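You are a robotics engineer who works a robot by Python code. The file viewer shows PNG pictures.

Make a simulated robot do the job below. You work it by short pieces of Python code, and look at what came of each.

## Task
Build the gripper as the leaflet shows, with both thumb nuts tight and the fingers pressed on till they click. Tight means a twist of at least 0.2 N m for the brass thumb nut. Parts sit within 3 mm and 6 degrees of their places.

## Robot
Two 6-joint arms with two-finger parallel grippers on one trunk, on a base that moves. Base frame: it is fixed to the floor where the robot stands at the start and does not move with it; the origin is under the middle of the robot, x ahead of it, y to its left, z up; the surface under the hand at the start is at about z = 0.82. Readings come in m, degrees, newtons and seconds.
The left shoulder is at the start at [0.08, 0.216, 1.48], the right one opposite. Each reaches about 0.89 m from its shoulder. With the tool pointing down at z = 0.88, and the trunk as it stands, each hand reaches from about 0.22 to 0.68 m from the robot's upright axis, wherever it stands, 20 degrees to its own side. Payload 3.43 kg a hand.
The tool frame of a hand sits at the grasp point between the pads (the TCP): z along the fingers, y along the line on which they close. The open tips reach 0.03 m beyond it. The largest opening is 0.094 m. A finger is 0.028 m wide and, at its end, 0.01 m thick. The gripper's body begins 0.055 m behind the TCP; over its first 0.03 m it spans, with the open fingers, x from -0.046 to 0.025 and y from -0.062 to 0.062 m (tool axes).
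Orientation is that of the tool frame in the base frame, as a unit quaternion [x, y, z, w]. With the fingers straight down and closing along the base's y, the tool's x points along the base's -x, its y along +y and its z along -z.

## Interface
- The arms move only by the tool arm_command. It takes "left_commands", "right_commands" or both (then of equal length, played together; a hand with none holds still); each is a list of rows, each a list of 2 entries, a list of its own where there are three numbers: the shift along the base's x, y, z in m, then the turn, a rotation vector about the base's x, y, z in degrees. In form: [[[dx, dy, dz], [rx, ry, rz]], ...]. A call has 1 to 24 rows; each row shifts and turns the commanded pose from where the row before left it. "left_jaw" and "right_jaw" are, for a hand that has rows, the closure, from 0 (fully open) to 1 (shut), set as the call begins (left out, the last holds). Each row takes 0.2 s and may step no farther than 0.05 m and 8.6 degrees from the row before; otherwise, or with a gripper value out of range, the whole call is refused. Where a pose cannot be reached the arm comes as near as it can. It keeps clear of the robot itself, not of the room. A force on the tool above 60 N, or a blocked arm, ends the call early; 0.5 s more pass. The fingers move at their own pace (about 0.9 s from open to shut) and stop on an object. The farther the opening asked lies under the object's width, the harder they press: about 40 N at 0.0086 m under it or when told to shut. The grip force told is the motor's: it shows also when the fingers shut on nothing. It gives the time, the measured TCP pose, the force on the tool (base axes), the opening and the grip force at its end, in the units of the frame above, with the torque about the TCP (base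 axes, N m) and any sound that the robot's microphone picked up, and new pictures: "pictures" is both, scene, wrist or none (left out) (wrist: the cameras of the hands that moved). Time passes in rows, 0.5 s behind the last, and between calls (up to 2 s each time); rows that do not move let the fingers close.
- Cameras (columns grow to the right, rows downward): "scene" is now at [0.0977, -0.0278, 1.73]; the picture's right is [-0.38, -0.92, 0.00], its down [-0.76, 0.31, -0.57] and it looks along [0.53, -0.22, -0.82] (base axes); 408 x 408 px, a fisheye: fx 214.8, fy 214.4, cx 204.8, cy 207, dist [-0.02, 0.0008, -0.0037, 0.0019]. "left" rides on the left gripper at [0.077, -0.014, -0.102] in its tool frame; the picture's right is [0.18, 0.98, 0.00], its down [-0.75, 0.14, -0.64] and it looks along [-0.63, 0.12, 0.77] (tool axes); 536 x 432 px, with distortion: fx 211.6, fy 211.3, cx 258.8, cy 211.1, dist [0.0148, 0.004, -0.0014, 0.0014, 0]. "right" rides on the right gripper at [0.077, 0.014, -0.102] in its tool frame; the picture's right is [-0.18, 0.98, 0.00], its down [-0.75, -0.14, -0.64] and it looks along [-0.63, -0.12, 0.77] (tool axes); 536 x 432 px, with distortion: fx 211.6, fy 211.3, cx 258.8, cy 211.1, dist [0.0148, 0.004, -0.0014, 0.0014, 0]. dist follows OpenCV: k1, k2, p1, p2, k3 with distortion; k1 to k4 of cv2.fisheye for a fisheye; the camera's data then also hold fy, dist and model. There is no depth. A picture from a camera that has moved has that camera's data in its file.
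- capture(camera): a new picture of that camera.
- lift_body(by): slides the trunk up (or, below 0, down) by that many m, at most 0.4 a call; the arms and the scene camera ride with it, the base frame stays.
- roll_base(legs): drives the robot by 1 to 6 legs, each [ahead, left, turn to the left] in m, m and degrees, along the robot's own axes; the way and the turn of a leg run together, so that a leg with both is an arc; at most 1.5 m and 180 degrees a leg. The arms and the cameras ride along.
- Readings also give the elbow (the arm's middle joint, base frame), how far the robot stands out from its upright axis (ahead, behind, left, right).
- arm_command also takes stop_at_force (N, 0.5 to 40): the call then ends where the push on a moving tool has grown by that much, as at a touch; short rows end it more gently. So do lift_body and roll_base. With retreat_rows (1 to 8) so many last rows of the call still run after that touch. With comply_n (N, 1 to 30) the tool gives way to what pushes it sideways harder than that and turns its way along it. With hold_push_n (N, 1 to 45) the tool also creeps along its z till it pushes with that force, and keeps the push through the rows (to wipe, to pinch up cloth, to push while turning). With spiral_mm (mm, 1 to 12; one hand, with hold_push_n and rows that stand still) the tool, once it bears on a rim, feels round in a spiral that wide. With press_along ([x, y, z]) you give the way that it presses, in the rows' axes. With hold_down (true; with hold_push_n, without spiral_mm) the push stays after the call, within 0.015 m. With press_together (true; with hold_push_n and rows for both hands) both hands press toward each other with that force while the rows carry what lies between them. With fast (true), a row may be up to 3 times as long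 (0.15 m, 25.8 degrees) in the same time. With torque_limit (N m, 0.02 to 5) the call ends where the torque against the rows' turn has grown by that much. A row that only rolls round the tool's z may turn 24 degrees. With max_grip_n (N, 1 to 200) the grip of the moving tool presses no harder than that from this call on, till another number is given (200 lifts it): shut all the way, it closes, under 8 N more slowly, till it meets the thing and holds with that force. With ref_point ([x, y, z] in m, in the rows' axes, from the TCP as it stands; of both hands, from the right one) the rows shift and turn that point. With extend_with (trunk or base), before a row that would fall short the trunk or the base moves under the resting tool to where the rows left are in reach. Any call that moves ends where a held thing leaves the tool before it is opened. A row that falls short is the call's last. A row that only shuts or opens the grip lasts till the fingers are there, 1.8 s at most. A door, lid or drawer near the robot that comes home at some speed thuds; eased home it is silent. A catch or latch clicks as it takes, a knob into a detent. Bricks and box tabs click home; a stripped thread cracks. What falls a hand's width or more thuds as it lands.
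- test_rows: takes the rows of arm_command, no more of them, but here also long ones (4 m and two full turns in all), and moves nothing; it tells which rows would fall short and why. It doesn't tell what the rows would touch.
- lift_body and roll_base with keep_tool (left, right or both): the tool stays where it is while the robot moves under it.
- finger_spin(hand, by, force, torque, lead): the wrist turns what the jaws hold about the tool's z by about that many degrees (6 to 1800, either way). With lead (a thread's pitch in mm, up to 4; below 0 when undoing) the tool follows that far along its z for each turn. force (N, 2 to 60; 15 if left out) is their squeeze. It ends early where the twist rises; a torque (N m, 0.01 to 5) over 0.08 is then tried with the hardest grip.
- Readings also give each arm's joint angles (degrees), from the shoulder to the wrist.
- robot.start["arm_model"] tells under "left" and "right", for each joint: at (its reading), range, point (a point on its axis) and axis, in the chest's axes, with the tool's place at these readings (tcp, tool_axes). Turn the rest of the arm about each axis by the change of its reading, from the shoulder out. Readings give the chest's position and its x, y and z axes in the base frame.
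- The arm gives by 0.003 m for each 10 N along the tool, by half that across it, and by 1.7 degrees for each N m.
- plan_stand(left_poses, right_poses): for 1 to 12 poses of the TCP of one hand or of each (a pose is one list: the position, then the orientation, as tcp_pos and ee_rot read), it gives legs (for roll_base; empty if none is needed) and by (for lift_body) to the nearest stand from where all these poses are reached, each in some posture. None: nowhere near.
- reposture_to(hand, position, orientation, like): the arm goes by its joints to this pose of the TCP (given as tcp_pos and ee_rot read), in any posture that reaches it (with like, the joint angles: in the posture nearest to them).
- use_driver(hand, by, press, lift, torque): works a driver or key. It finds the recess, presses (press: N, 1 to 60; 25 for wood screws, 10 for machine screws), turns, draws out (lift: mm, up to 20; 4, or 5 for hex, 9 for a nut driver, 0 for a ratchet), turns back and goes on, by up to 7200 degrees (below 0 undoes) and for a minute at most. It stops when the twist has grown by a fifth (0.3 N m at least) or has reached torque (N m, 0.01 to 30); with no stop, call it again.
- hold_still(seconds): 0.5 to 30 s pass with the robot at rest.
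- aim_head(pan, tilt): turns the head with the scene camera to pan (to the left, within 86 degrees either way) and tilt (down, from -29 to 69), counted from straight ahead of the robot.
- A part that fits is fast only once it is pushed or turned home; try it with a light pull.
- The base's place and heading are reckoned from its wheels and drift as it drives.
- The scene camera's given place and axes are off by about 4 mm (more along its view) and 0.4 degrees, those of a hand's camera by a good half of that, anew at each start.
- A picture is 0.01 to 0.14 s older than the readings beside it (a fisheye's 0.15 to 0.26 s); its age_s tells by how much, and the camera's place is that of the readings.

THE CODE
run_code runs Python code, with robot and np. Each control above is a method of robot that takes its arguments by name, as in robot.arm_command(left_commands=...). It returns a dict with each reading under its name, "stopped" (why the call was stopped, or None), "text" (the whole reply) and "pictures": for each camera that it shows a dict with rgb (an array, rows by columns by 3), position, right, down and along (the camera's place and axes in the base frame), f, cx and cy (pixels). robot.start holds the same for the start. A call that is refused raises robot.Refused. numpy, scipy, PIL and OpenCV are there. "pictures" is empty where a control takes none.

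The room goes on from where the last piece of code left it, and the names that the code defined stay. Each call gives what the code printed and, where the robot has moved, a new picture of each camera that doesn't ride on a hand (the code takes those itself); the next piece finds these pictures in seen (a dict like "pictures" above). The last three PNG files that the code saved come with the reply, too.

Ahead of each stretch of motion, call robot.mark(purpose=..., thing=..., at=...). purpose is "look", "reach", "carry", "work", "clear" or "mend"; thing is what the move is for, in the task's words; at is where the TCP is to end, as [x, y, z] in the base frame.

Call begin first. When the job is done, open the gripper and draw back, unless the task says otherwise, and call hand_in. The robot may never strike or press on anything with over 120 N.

Request:
begin()

```text
The code runs in /workdir/runs/start0.
clock: 0.0
left_tcp_pos: [0.584, 0.2941, 1.0003]
left_ee_rot: [-0.001, 1.0, 0.001, -0.001]
left_force: [0.1, 0.6, 0.0]
left_ft_torque: [0.01, -0.03, -0.02]
left_opening: 0.0941
left_finger_force: 0.0
left_joint angles: [8.8, 25.9, 0.0, 77.1, 0.0, -103.0, -8.7]
left_elbow: [0.2708, 0.2448, 1.1713]
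right_tcp_pos: [0.5964, -0.2901, 1.0847]
right_ee_rot: [0.0, 1.0, 0.0, 0.001]
right_force: [0.0, -0.2, 0.2]
right_ft_torque: [0.0, 0.0, -0.01]
right_opening: 0.094
right_finger_force: 0.0
right_joint angles: [8.3, 31.1, 0.0, 84.1, 0.0, -115.2, -8.3]
right_elbow: [0.2976, -0.2479, 1.1849]
trunk travel left (down, up): [-0.811, 0.029]
robot x, y, heading: [-0.0025, 0.002, 0.0]
stands out: [0.643, 0.332, 0.356, 0.353]
chest position: [0.0011, -0.0012, 1.4784]
chest axes: [[1.0, 0.0, -0.0003], [0.0, 1.0, 0.0], [0.0003, 0.0, 1.0]]
head pan, tilt: [-22.4, 55.1]
at 0 s; pictures: scene
```

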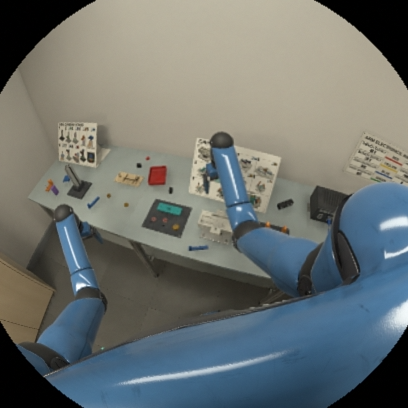

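```python
from PIL import Image
import cv2, json
print(robot.start.keys())
print(robot.start['text'] if 'text' in robot.start else '')
print(robot.start['arm_model'])
def save(p,name,s=2,box=None):
    im=Image.fromarray(p['rgb'] if isinstance(p,dict) else p)
    if box: im=im.crop(box)
    im=im.resize((int(im.width*s),int(im.height*s)),Image.LANCZOS); im.save(name)
P={}
for c in ['scene','left','right']:
    r=robot.capture(camera=c)
    print(r.keys())
    P[c]=r['pictures'][c]
    print({k:v for k,v in P[c].items() if k!='rgb'})
    save(P[c],c+'.png',2.5 if c=='scene' else 2)
```

```text
dict_keys(['stopped', 'text', 'clock', 'left_tcp_pos', 'left_ee_rot', 'left_force', 'left_ft_torque', 'left_opening', 'left_finger_force', 'left_joint angles', 'left_elbow', 'right_tcp_pos', 'right_ee_rot', 'right_force', 'right_ft_torque', 'right_opening', 'right_finger_force', 'right_joint angles', 'right_elbow', 'trunk travel left (down, up)', 'robot x, y, heading', 'stands out', 'chest position', 'chest axes', 'head pan, tilt', 'pictures', 'arm_model'])
clock: 0.0
left_tcp_pos: [0.584, 0.2941, 1.0003]
left_ee_rot: [-0.001, 1.0, 0.001, -0.001]
left_force: [0.1, 0.6, 0.0]
left_ft_torque: [0.01, -0.03, -0.02]
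left_opening: 0.0941
left_finger_force: 0.0
left_joint angles: [8.8, 25.9, 0.0, 77.1, 0.0, -103.0, -8.7]
left_elbow: [0.2708, 0.2448, 1.1713]
right_tcp_pos: [0.5964, -0.2901, 1.0847]
right_ee_rot: [0.0, 1.0, 0.0, 0.001]
right_force: [0.0, -0.2, 0.2]
right_ft_torque: [0.0, 0.0, -0.01]
right_opening: 0.094
right_finger_force: 0.0
right_joint angles: [8.3, 31.1, 0.0, 84.1, 0.0, -115.2, -8.3]
right_elbow: [0.2976, -0.2479, 1.1849]
trunk travel left (down, up): [-0.811, 0.029]
robot x, y, heading: [-0.0025, 0.002, 0.0]
stands out: [0.643, 0.332, 0.356, 0.353]
chest position: [0.0011, -0.0012, 1.4784]
chest axes: [[1.0, 0.0, -0.0003], [0.0, 1.0, 0.0], [0.0003, 0.0, 1.0]]
head pan, tilt: [-22.4, 55.1]
{'left': {'at': [8.83, 25.89, 0.0, 77.11, 0.01, -103.0, -8.73], 'range': [[-107.0, 107.0], [-66.0, 124.0], [0.0, 0.0], [2.0, 147.0], [-164.0, 164.0], [-115.0, 115.0], [-172.0, 172.0]], 'point': [[0.0796, 0.2156, 0.1021], [0.0796, 0.2156, 0.0002], [0.1265, 0.2229, -0.0976], [0.2689, 0.245, -0.3096], [0.375, 0.2615, -0.3228], [0.5829, 0.2938, -0.2741], [0.5829, 0.2938, -0.3441]], 'axis': [[-0.0003, 0.0, 1.0], [0.1535, -0.9881, 0.0], [0.0, 0.0, 0.0], [0.1535, -0.9881, 0.0], [-0.9627, -0.1496, -0.2253], [0.1535, -0.9882, 0.0003], [-0.0004, 0.0002, 1.0]], 'slides': [False, False, False, False, False, False, False], 'tcp': [0.583, 0.2938, -0.4791], 'tool_axes': [[-1.0, -0.0017, -0.0004], [-0.0017, 1.0, -0.0002], [0.0004, -0.0002, -1.0]]}, 'right': {'at': [8.32, 31.05, 0.0, 84.11, 0.0, -115.16, -8.32], 'range': [[-107.0, 107.0], [-66.0, 124.0], [0.0, 0.0], [2.0, 147.0], [-164.0, 164.0], [-115.0, 115.0], [-172.0, 172.0]], 'point': [[0.0796, -0.2156, 0.1021], [0.0796, -0.2156, 0.0002], [0.1351, -0.2237, -0.0929], [0.296, -0.2473, -0.2911], [0.4026, -0.2628, -0.2814], [0.596, -0.2911, -0.1895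], [0.596, -0.2911, -0.2595]], 'axis': [[0.0003, 0.0, -1.0], [-0.1446, -0.9895, 0.0], [0.0, 0.0, 0.0], [-0.1446, -0.9895, 0.0], [0.8954, -0.1309, 0.4255], [-0.1447, -0.9895, 0.0], [0.0003, -0.0001, -1.0]], 'slides': [False, False, False, False, False, False, False], 'tcp': [0.596, -0.2911, -0.3945], 'tool_axes': [[-1.0, 0.0, -0.0003], [0.0, 1.0, -0.0001], [0.0003, -0.0001, -1.0]]}}
dict_keys(['stopped', 'text', 'taken', 'pictures'])
{'position': array([ 0.0977, -0.0278,  1.73  ]), 'right': array([-3.818e-01, -9.243e-01,  1.000e-04]), 'down': array([-0.7579,  0.313 , -0.5724]), 'along': array([ 0.529 , -0.2186, -0.82  ]), 'f': 214.8, 'cx': 204.8, 'cy': 207.0, 'fy': 214.4, 'dist': array([-0.02  ,  0.0008, -0.0037,  0.0019]), 'model': 'fisheye', 'age_s': 0.22}
dict_keys(['stopped', 'text', 'taken', 'pictures'])
{'position': array([0.5083, 0.2797, 1.1025]), 'right': array([-0.1853,  0.9827,  0.0011]), 'down': array([0.7542, 0.1416, 0.6412]), 'along': array([ 0.6298,  0.1197, -0.7674]), 'f': 211.6, 'cx': 258.8, 'cy': 211.1, 'fy': 211.3, 'dist': array([ 0.0148,  0.004 , -0.0014,  0.0014,  0.    ]), 'model': 'radial', 'age_s': 0.048}
dict_keys(['stopped', 'text', 'taken', 'pictures'])
{'position': array([ 0.5193, -0.278 ,  1.186 ]), 'right': array([0.184 , 0.9829, 0.0011]), 'down': array([ 0.754 , -0.1419,  0.6412]), 'along': array([ 0.6305, -0.1172, -0.7673]), 'f': 211.6, 'cx': 258.8, 'cy': 211.1, 'fy': 211.3, 'dist': array([ 0.0148,  0.004 , -0.0014,  0.0014,  0.    ]), 'model': 'radial', 'age_s': 0.05}
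at 0 s; pictures: scene.png, left.png, right.png
```

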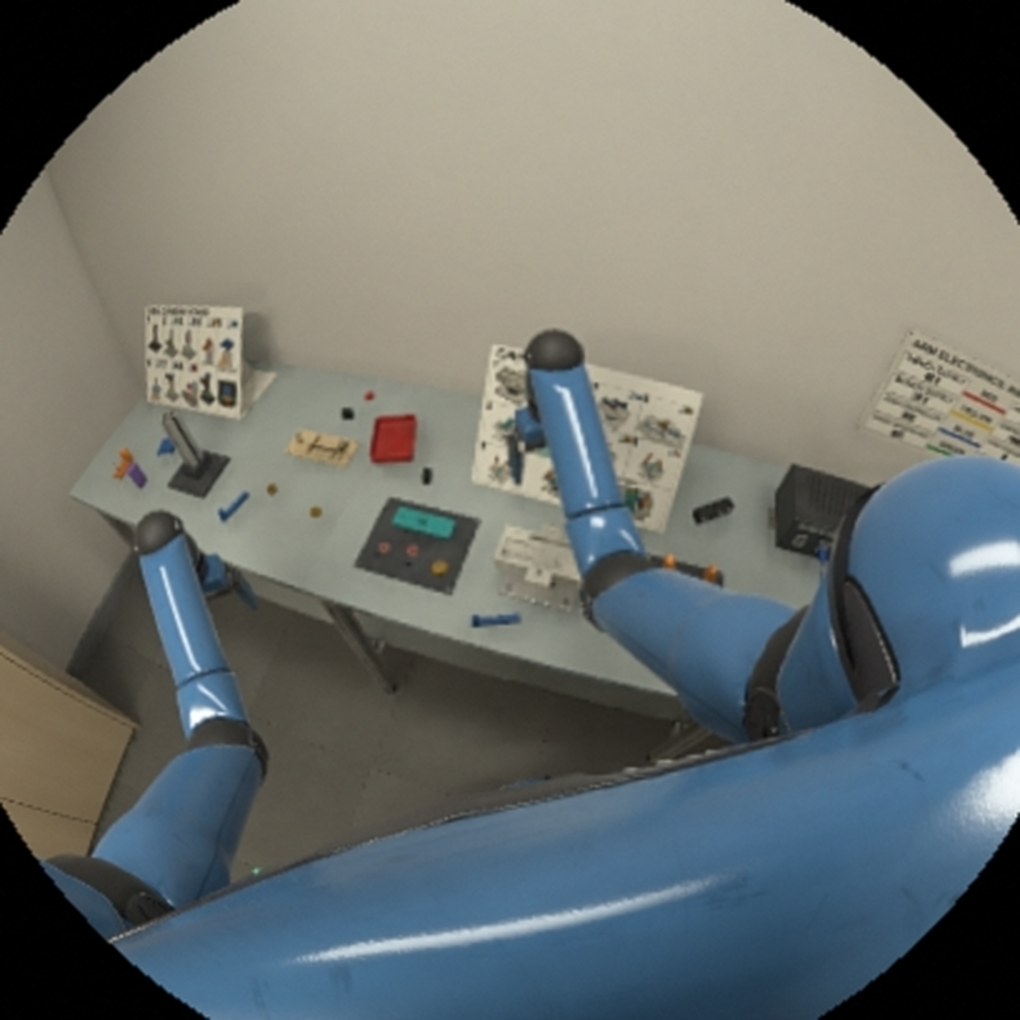

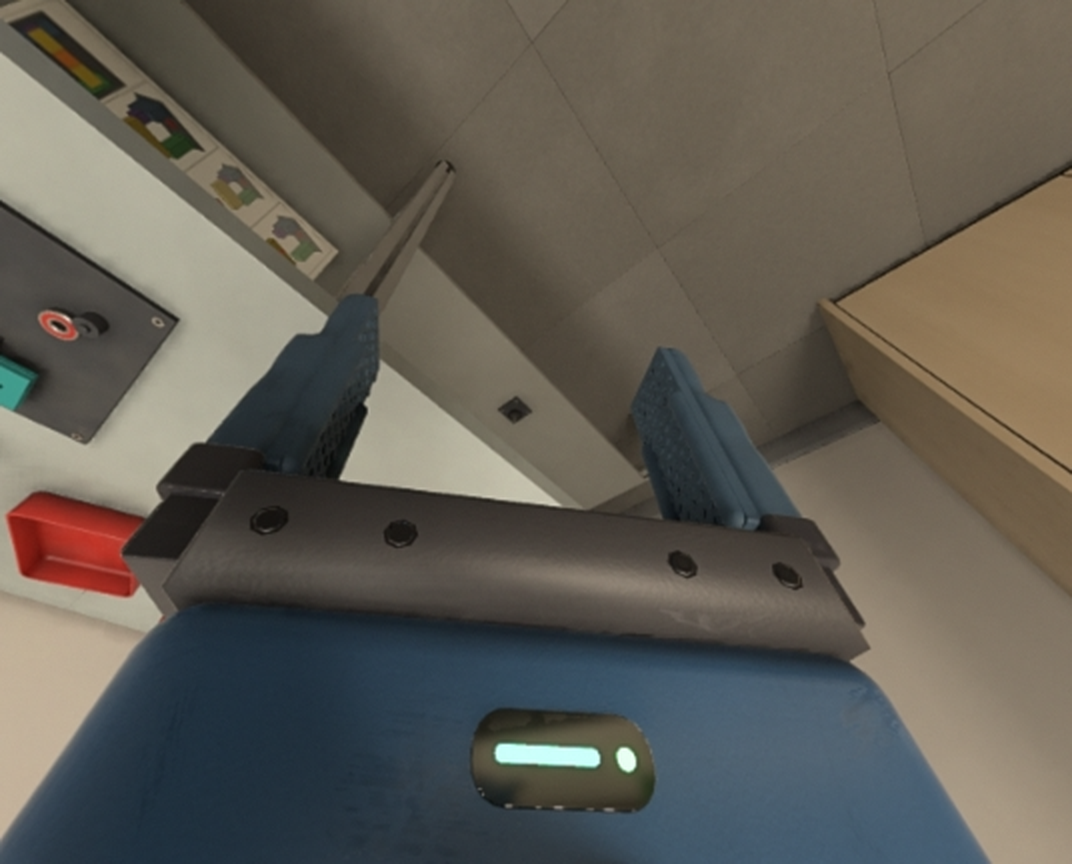

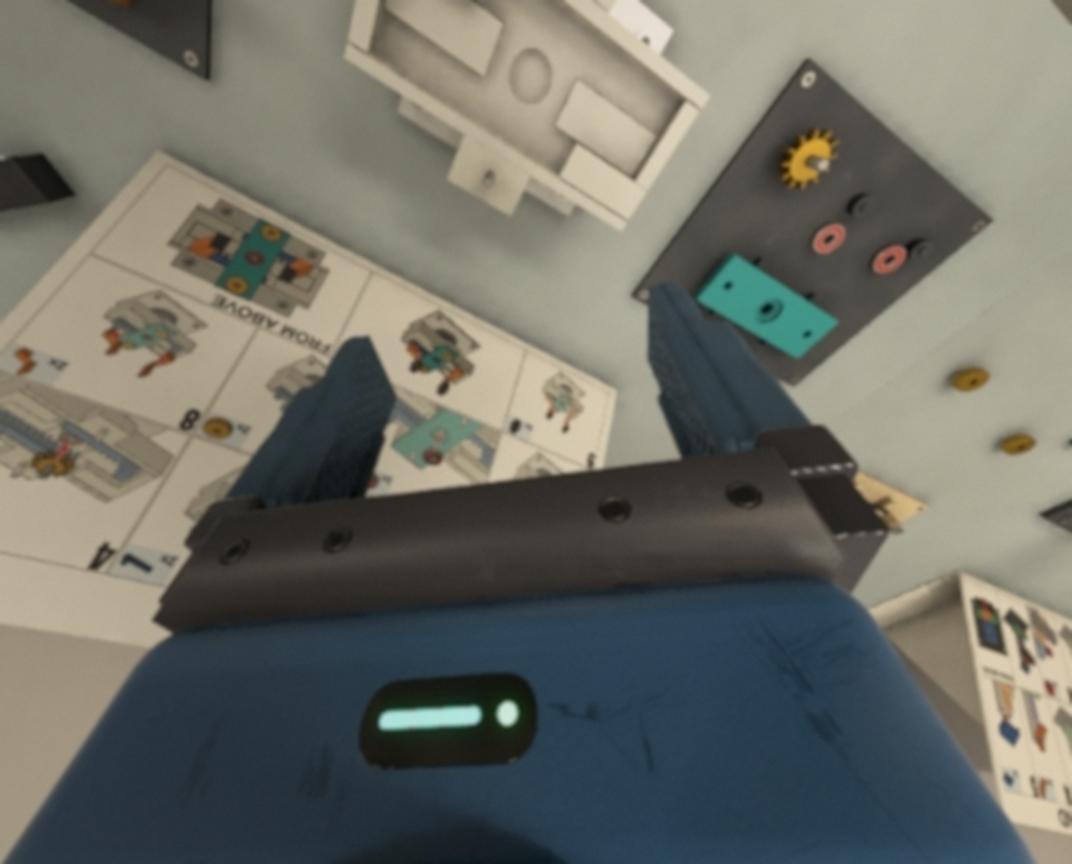

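```python
from scipy.spatial.transform import Rotation as Rot
def KD(p):
    return np.array([[p['f'],0,p['cx']],[0,p.get('fy',p['f']),p['cy']],[0,0,1.]]),np.array(p['dist'],float)
def Rc(p): return np.stack([p['right'],p['down'],p['along']],1)
def proj(p,X):
    X=np.atleast_2d(np.array(X,float)); c=(X-p['position'])@Rc(p); K,D=KD(p)
    if p['model']=='fisheye':
        r=np.hypot(c[:,0],c[:,1]); th=np.arctan2(r,c[:,2]); td=th*(1+D[0]*th**2+D[1]*th**4+D[2]*th**6+D[3]*th**8)
        s=td/np.maximum(r,1e-9); x=c[:,0]*s; y=c[:,1]*s
    else:
        z=np.maximum(c[:,2],1e-4); a=c[:,0]/z; b=c[:,1]/z; r2=a*a+b*b; k=1+D[0]*r2+D[1]*r2*r2+D[4]*r2**3
        x=a*k+2*D[2]*a*b+D[3]*(r2+2*a*a); y=b*k+D[2]*(r2+2*b*b)+2*D[3]*a*b
    return np.stack([K[0,0]*x+K[0,2],K[1,1]*y+K[1,2]],1)
def ray(p,uv):
    uv=np.array(uv,float).reshape(-1,1,2); K,D=KD(p)
    n=(cv2.fisheye.undistortPoints(uv,K,D) if p['model']=='fisheye' else cv2.undistortPoints(uv,K,D)).reshape(-1,2)
    d=np.c_[n,np.ones(len(n))]@Rc(p).T
    return d/np.linalg.norm(d,axis=1,keepdims=True)
def onz(p,uv,z):
    d=ray(p,uv); t=(z-p['position'][2])/d[:,2]
    return p['position']+d*t[:,None]
def tri(obs):
    A=np.zeros((3,3));b=np.zeros(3)
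    for p,uv in obs:
        d=ray(p,uv)[0]; M=np.eye(3)-np.outer(d,d); A+=M; b+=M@p['position']
    X=np.linalg.solve(A,b)
    return X,[np.round(proj(p,X)[0]-np.array(uv),1) for p,uv in obs]
def cap(c,n=4):
    ps=[robot.capture(camera=c)['pictures'][c] for i in range(n)]
    p=dict(ps[-1]); p['rgb']=np.clip(np.mean([q['rgb'].astype(float) for q in ps],0)+.5,0,255).astype(np.uint8)
    return p
def warp(p,o,ux,uy,w,h,res):
    # image pixel (i,j) -> o+ux*(i-w/2)*res+uy*(j-h/2)*res
    I,J=np.meshgrid(np.arange(w)-w/2,np.arange(h)-h/2)
    X=np.array(o)+I.reshape(-1,1)*res*np.array(ux)+J.reshape(-1,1)*res*np.array(uy)
    uv=proj(p,X).astype(np.float32)
    return cv2.remap(p['rgb'],uv[:,0].reshape(h,w),uv[:,1].reshape(h,w),cv2.INTER_CUBIC)
def ortho(p,cx,cy,z,w=1000,h=800,res=0.001,grid=0.1,name='o.png'):
    im=warp(p,[cx,cy,z],[0,-1,0],[-1,0,0],w,h,res).copy()
    if grid:
        ov=im.copy()
        for x in np.arange(np.ceil((cx-h/2*res)/grid)*grid,cx+h/2*res,grid):
            j=int(round(h/2-(x-cx)/res)); cv2.line(ov,(0,j),(w,j),(255,255,0),1); cv2.putText(im,'%.3f'%x,(2,j-2),0,0.4,(255,0,0),1);cv2.putText(ov,'%.3f'%x,(2,j-2),0,0.4,(255,0,0),1)
        for y in np.arange(np.ceil((cy-w/2*res)/grid)*grid,cy+w/2*res,grid):
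            i=int(round(w/2-(y-cy)/res)); cv2.line(ov,(i,0),(i,h),(255,255,0),1); cv2.putText(im,'%.3f'%y,(i+2,12),0,0.4,(255,0,0),1);cv2.putText(ov,'%.3f'%y,(i+2,12),0,0.4,(255,0,0),1)
        im=cv2.addWeighted(im,0.75,ov,0.25,0)
    Image.fromarray(im).save(name); return im
S0=cap('scene',8);L0=cap('left',4);R0=cap('right',8)
ortho(S0,0.65,-0.1,0.82,1200,800,0.0015,name='o.png')
save(S0,'s.png',5,box=(100,110,340,290))
save(R0['rgb'][::-1,::-1],'r.png',2.5)
```

```text
at 0 s; pictures: o.png, s.png, r.png
```

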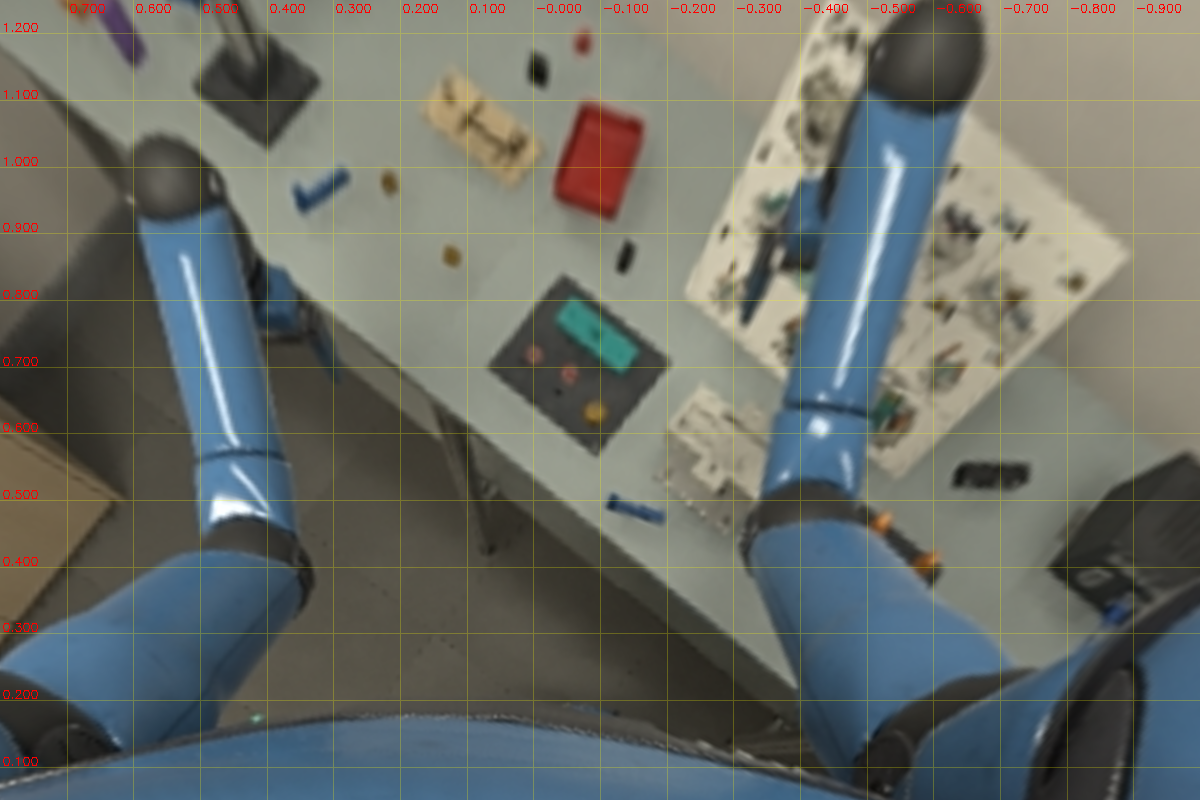

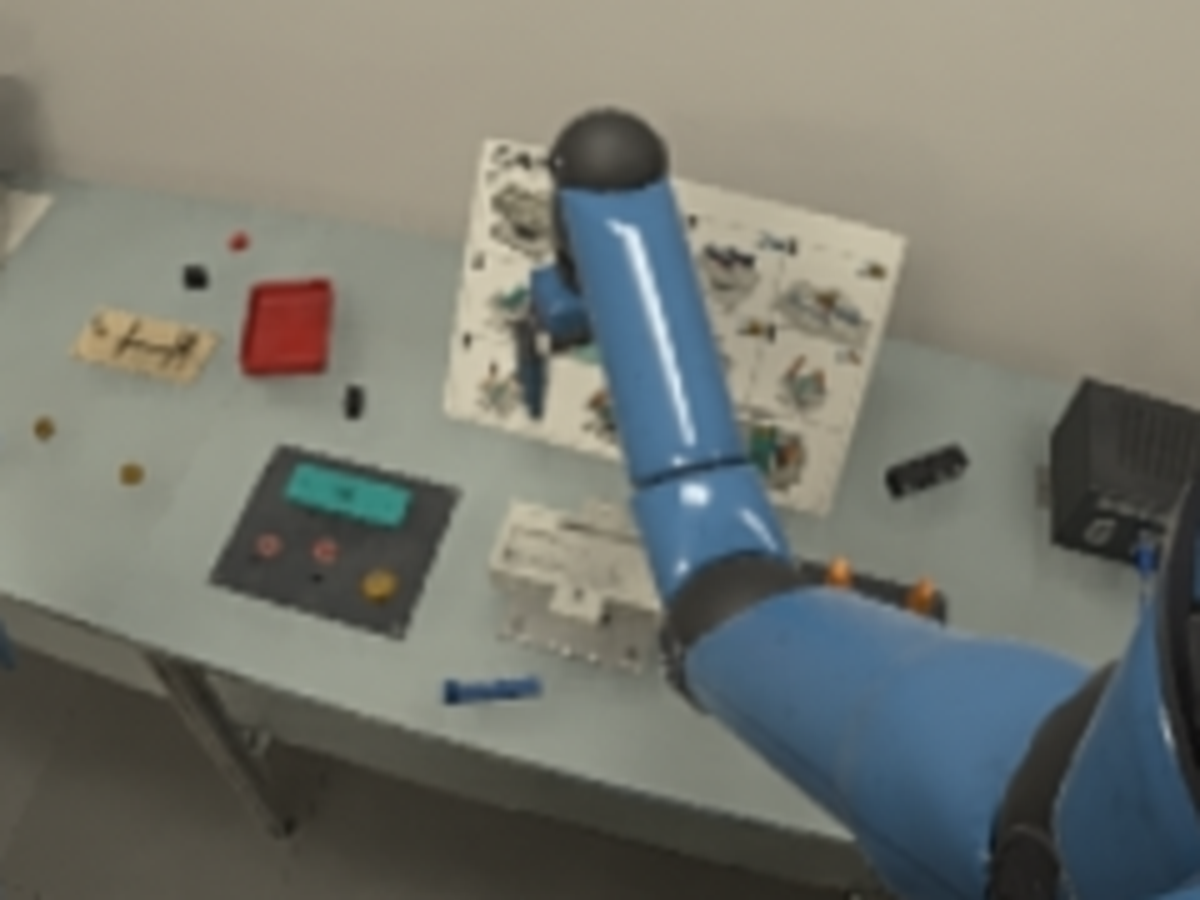

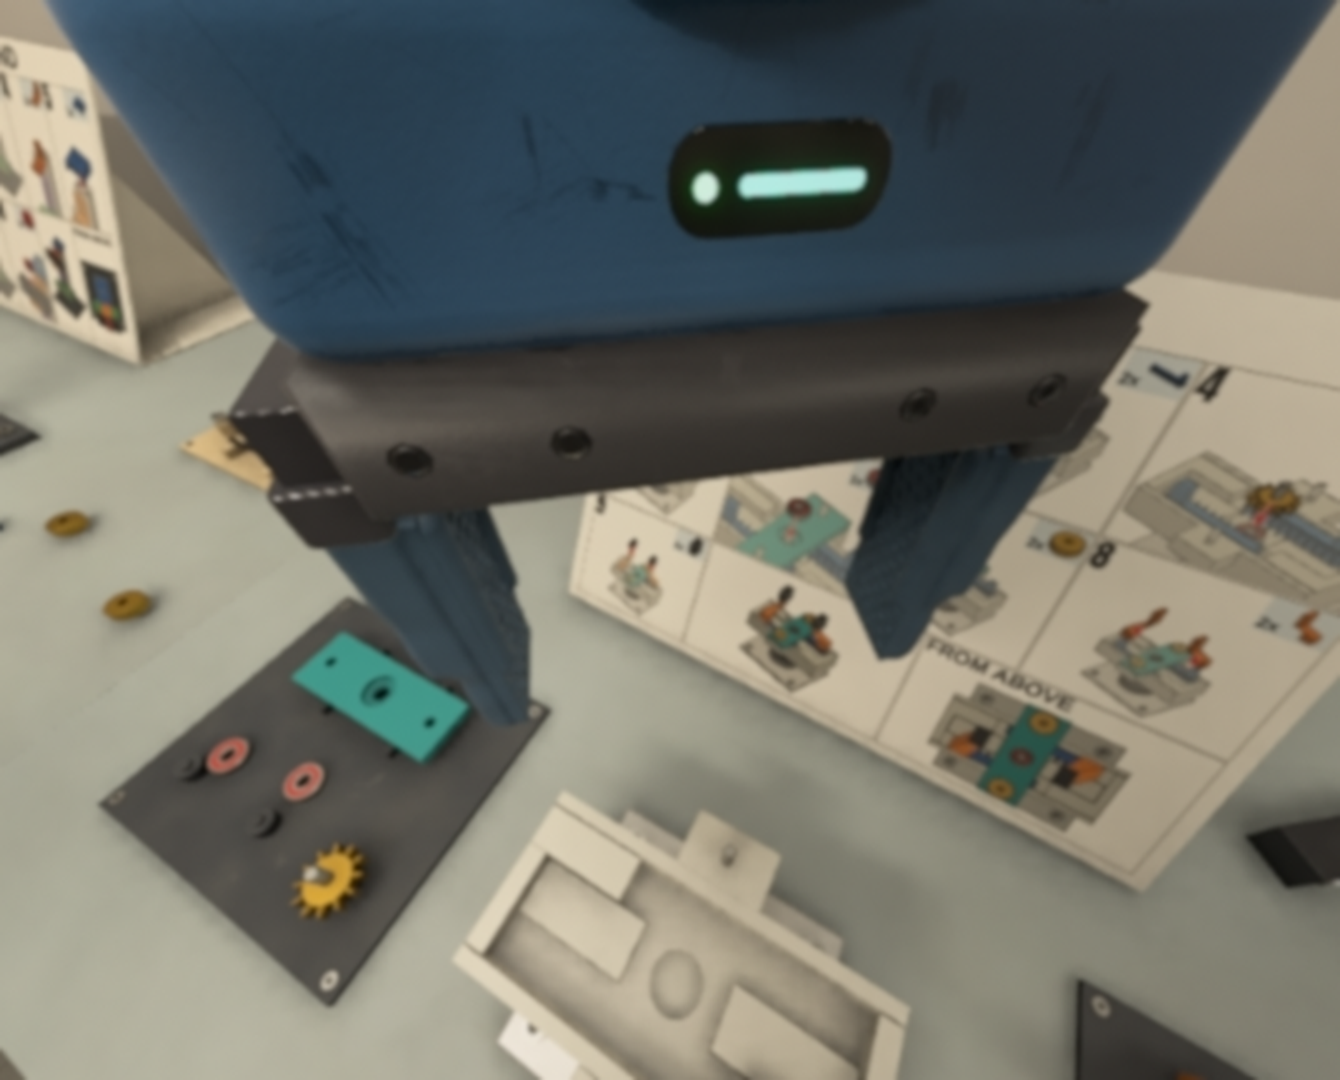

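```python
def s5(x,y): return (100+x/5-0.5,110+y/5-0.5)
def rf(x,y,s=2.5): return (535-(x/s-0.5),431-(y/s-0.5))
def l2(x,y): return (x/2-.5,y/2-.5)
print('leaf BL',tri([(S0,s5(445,413)),(R0,rf(570,592))]))
print('leaf BR',tri([(S0,s5(832,515)),(R0,rf(1143,891))]))
print('plate NL',tri([(S0,s5(208,582)),(R0,rf(100,803)),(L0,l2(180,320))]))
print('plate NR',tri([(S0,s5(403,639)),(R0,rf(332,1005))]))
print('plate FL',tri([(S0,s5(279,445)),(R0,rf(352,598)),(L0,l2(87,443))]))
print('plate FR',tri([(S0,s5(462,489)),(R0,rf(551,709))]))
print('hous FL',tri([(S0,s5(513,501)),(R0,rf(563,792))]))
print('hous NL',tri([(S0,s5(488,566)),(R0,rf(453,957))]))
print('nut1',tri([(S0,s5(132,473)),(R0,rf(127,604))]))
print('nut2',tri([(S0,s5(44,428)),(R0,rf(68,523))]))
print('brg1',tri([(S0,s5(268,545)),(R0,rf(227,755)),(L0,l2(58,324))]))
print('brg2',tri([(S0,s5(325,551)),(R0,rf(303,781))]))
print('cover',tri([(S0,s5(345,493)),(R0,rf(378,690))]))
print('pinion',tri([(S0,s5(379,585)),(R0,rf(329,880))]))
save(S0,'s.png',7,box=(20,110,190,230))
```

```text
leaf BL (array([ 0.7976705 , -0.22438481,  0.82624994]), [array([0.4, 1.1]), array([0.6, 2.9])])
leaf BR (array([ 0.52102447, -0.53845534,  0.83487251]), [array([-0.6,  0.7]), array([-2.9,  1.8])])
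plate NL (array([0.68920708, 0.06931873, 0.82444124]), [array([0.4, 1.2]), array([0.1, 3.4]), array([-0.8,  0.8])])
plate NR (array([ 0.5565788 , -0.09662381,  0.830753  ]), [array([0.9, 0.7]), array([2.4, 3.5])])
plate FL (array([ 0.82896134, -0.0447525 ,  0.82317645]), [array([0.5, 1. ]), array([0.9, 3.3]), array([ 0.5, -0.6])])
plate FR (array([ 0.69231232, -0.2070603 ,  0.83428189]), [array([0.8, 0.9]), array([1.7, 3. ])])
hous FL (array([ 0.60696217, -0.22880277,  0.91978065]), [array([0.8, 0.6]), array([2.4, 2.9])])
hous NL (array([ 0.55333384, -0.18343653,  0.91685139]), [array([0.8, 0.5]), array([2.8, 3.4])])
nut1 (array([0.84878833, 0.11966882, 0.83200894]), [array([0.3, 1.2]), array([0.3, 3.4])])
nut2 (array([0.95876488, 0.21375434, 0.82961186]), [array([0.2, 1.2]), array([0., 3.])])
brg1 (array([ 0.70105453, -0.00196382,  0.83490336]), [array([0.7, 1.2]), array([1.1, 3.4]), array([0.1, 0.6])])
brg2 (array([ 0.67359378, -0.05438572,  0.83537738]), [array([0.6, 0.9]), array([1.3, 3.3])])
cover (array([ 0.7257766 , -0.09247602,  0.8433096 ]), [array([0.6, 1.1]), array([1.1, 3.6])])
pinion (array([ 0.60904177, -0.09198008,  0.85023064]), [array([0.7, 0.8]), array([1.8, 3.3])])
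at 0 s; pictures: s.png
```

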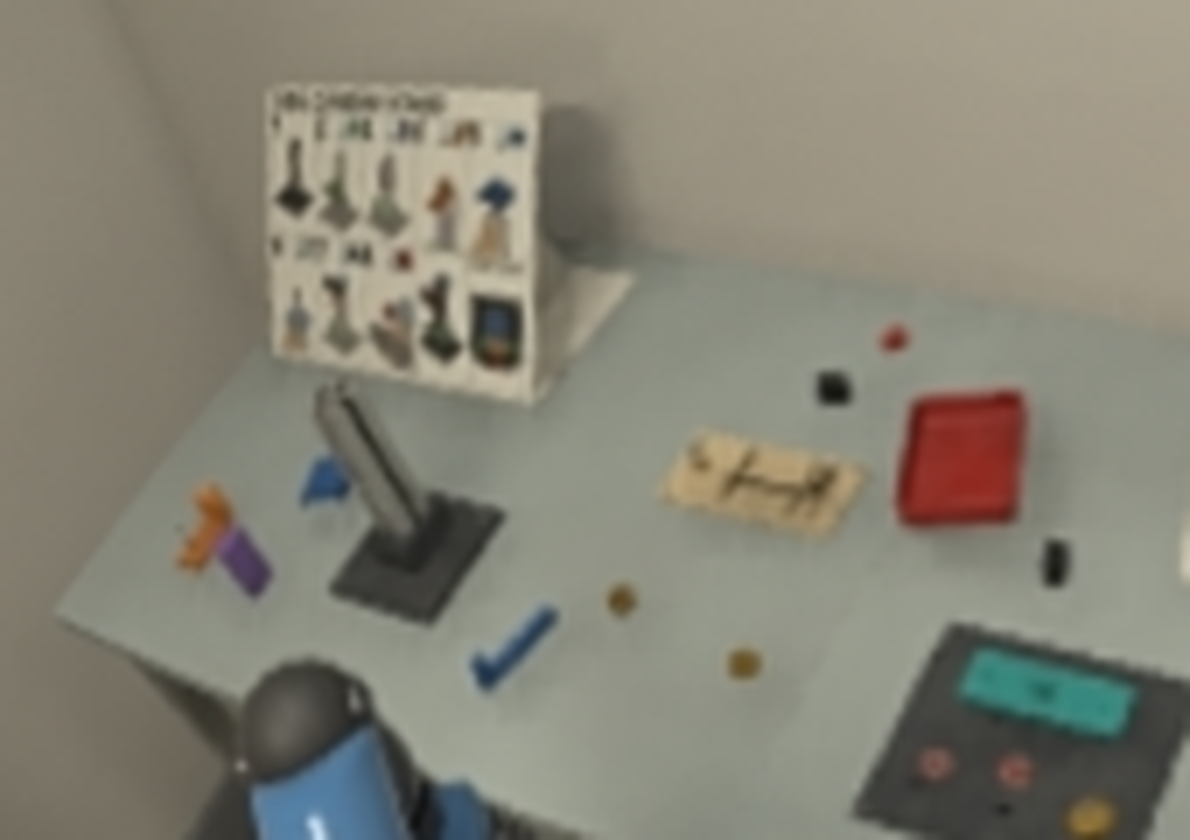

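```python
TH=np.radians(-40); U=np.array([np.cos(TH),np.sin(TH),0]); V=np.array([-np.sin(TH),np.cos(TH),0]); Z=np.array([0,0,1.])
TB=np.stack([U,V,Z],1)
def T(X): return np.array(X)@TB
def B(t): return np.array(t)@TB.T
np.set_printoptions(precision=4,suppress=True,linewidth=160)
print('leg feet',T(onz(S0,[(156,275),(272,290),(262,300)],0)))
print('edge',T(onz(S0,[(28,197),(130,239),(268,276)],0.82)))
save(S0,'s.png',6,box=(110,220,310,340))
save(L0['rgb'][::-1,::-1],'l.png',2)
```

```text
leg feet [[ 0.4535  0.5863  0.    ]
 [ 0.6085 -0.3818  0.    ]
 [ 0.5043 -0.3158  0.    ]]
edge [[ 0.3957  1.4834  0.82  ]
 [ 0.4047  0.5251  0.82  ]
 [ 0.4244 -0.1498  0.82  ]]
at 0 s; pictures: s.png, l.png
```

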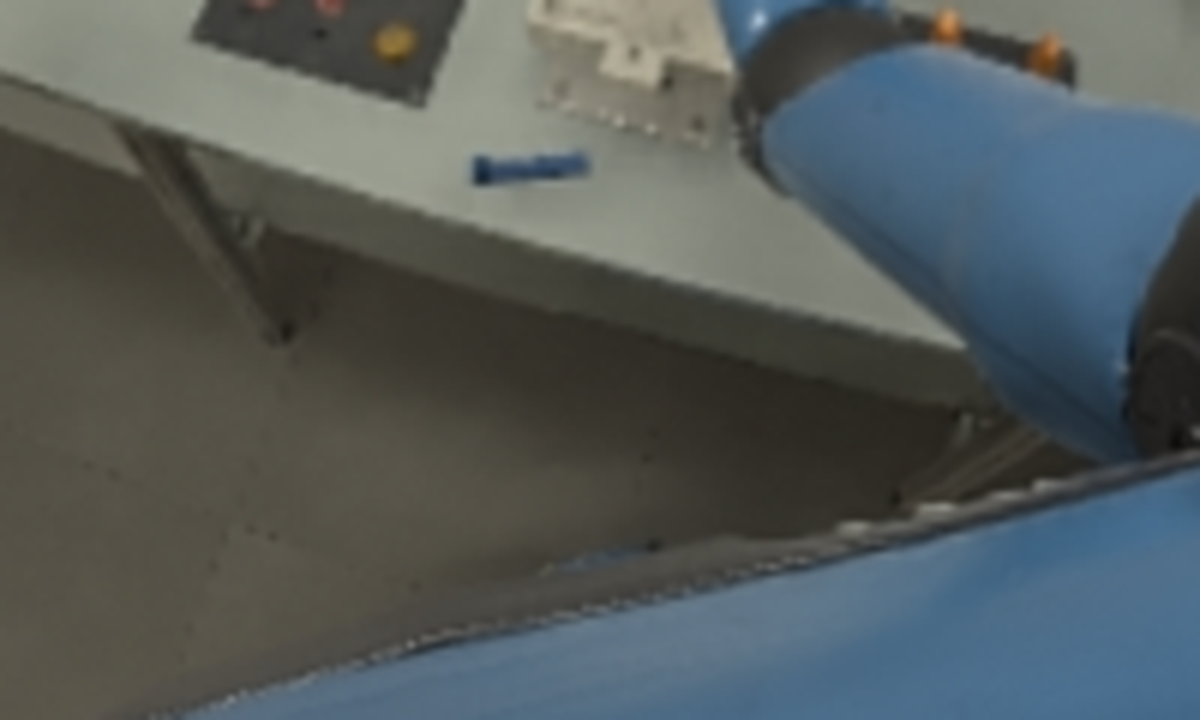

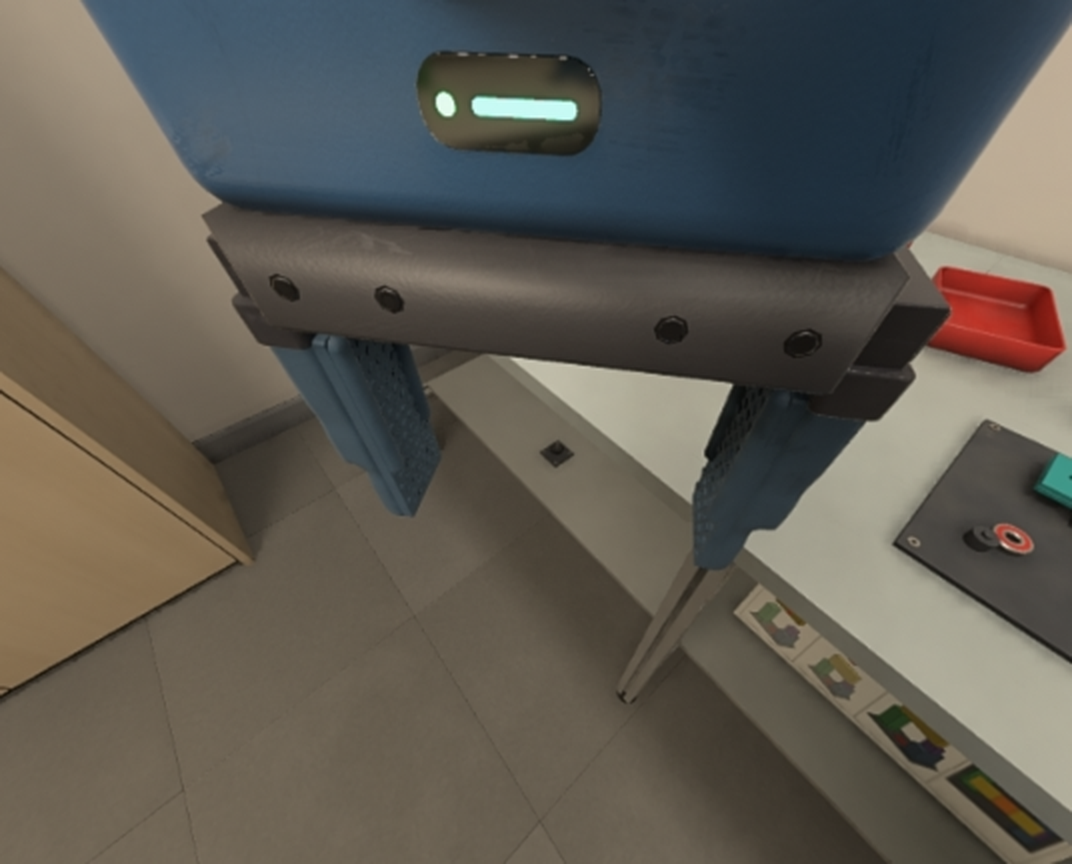

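```python
robot.mark(purpose='reach',thing='the gripper parts on the bench',at=[float(x) for x in B([0.676,-0.01,1.085])])
r=robot.roll_base(legs=[[0.176,0.238,-39.5]])
print(r['text'])
```

```text
clock: 2.6
left_tcp_pos: [0.8827, 0.0338, 1.0006]
left_ee_rot: [0.328, 0.945, 0.001, 0.001]
left_force: [1.5, -0.3, 0.7]
left_ft_torque: [0.03, -0.02, 0.04]
left_opening: 0.0941
left_finger_force: 0.1
left_joint angles: [8.8, 25.9, 0.0, 77.0, 0.0, -102.9, -8.7]
left_elbow: [0.6062, 0.1904, 1.1724]
right_tcp_pos: [0.5292, -0.4315, 1.0843]
right_ee_rot: [0.328, 0.945, 0.001, 0.0]
right_force: [0.3, -0.6, -0.8]
right_ft_torque: [0.0, -0.01, 0.0]
right_opening: 0.094
right_finger_force: 0.0
right_joint angles: [8.3, 31.1, 0.0, 84.1, 0.0, -115.2, -8.3]
right_elbow: [0.3219, -0.2141, 1.1897]
trunk travel left (down, up): [-0.811, 0.029]
robot x, y, heading: [0.2444, 0.1665, -38.3]
stands out: [0.641, 0.412, 0.372, 0.354]
chest position: [0.2423, 0.1656, 1.4791]
chest axes: [[0.7844, -0.6203, 0.0009], [0.6203, 0.7844, 0.0011], [-0.0014, -0.0003, 1.0]]
head pan, tilt: [-22.4, 55.1]
at 3 s; pictures: scene
```

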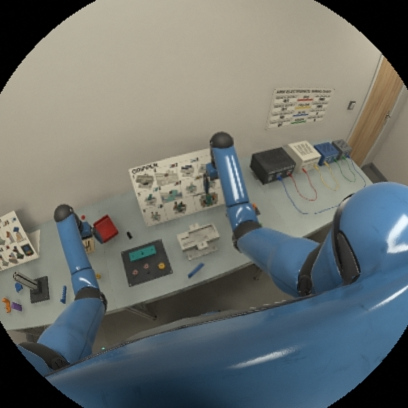

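```python
last=r
S1=cap('scene',8);L1=cap('left',4);R1=cap('right',8)
save(S1,'s.png',7,box=(100,140,270,290))
save(R1['rgb'][::-1,::-1],'r.png',2.5)
save(L1['rgb'][::-1,::-1],'l.png',2.5)
for p in (S1,L1,R1): print(p['position'],p['along'])
```

```text
[0.3012 0.0836 1.7301] [ 0.2808 -0.4995 -0.8195]
[0.8152 0.0705 1.1028] [ 0.5689 -0.2978 -0.7666]
[ 0.4772 -0.373   1.1881] [ 0.4224 -0.4834 -0.7667]
at 3 s; pictures: s.png, r.png, l.png
```

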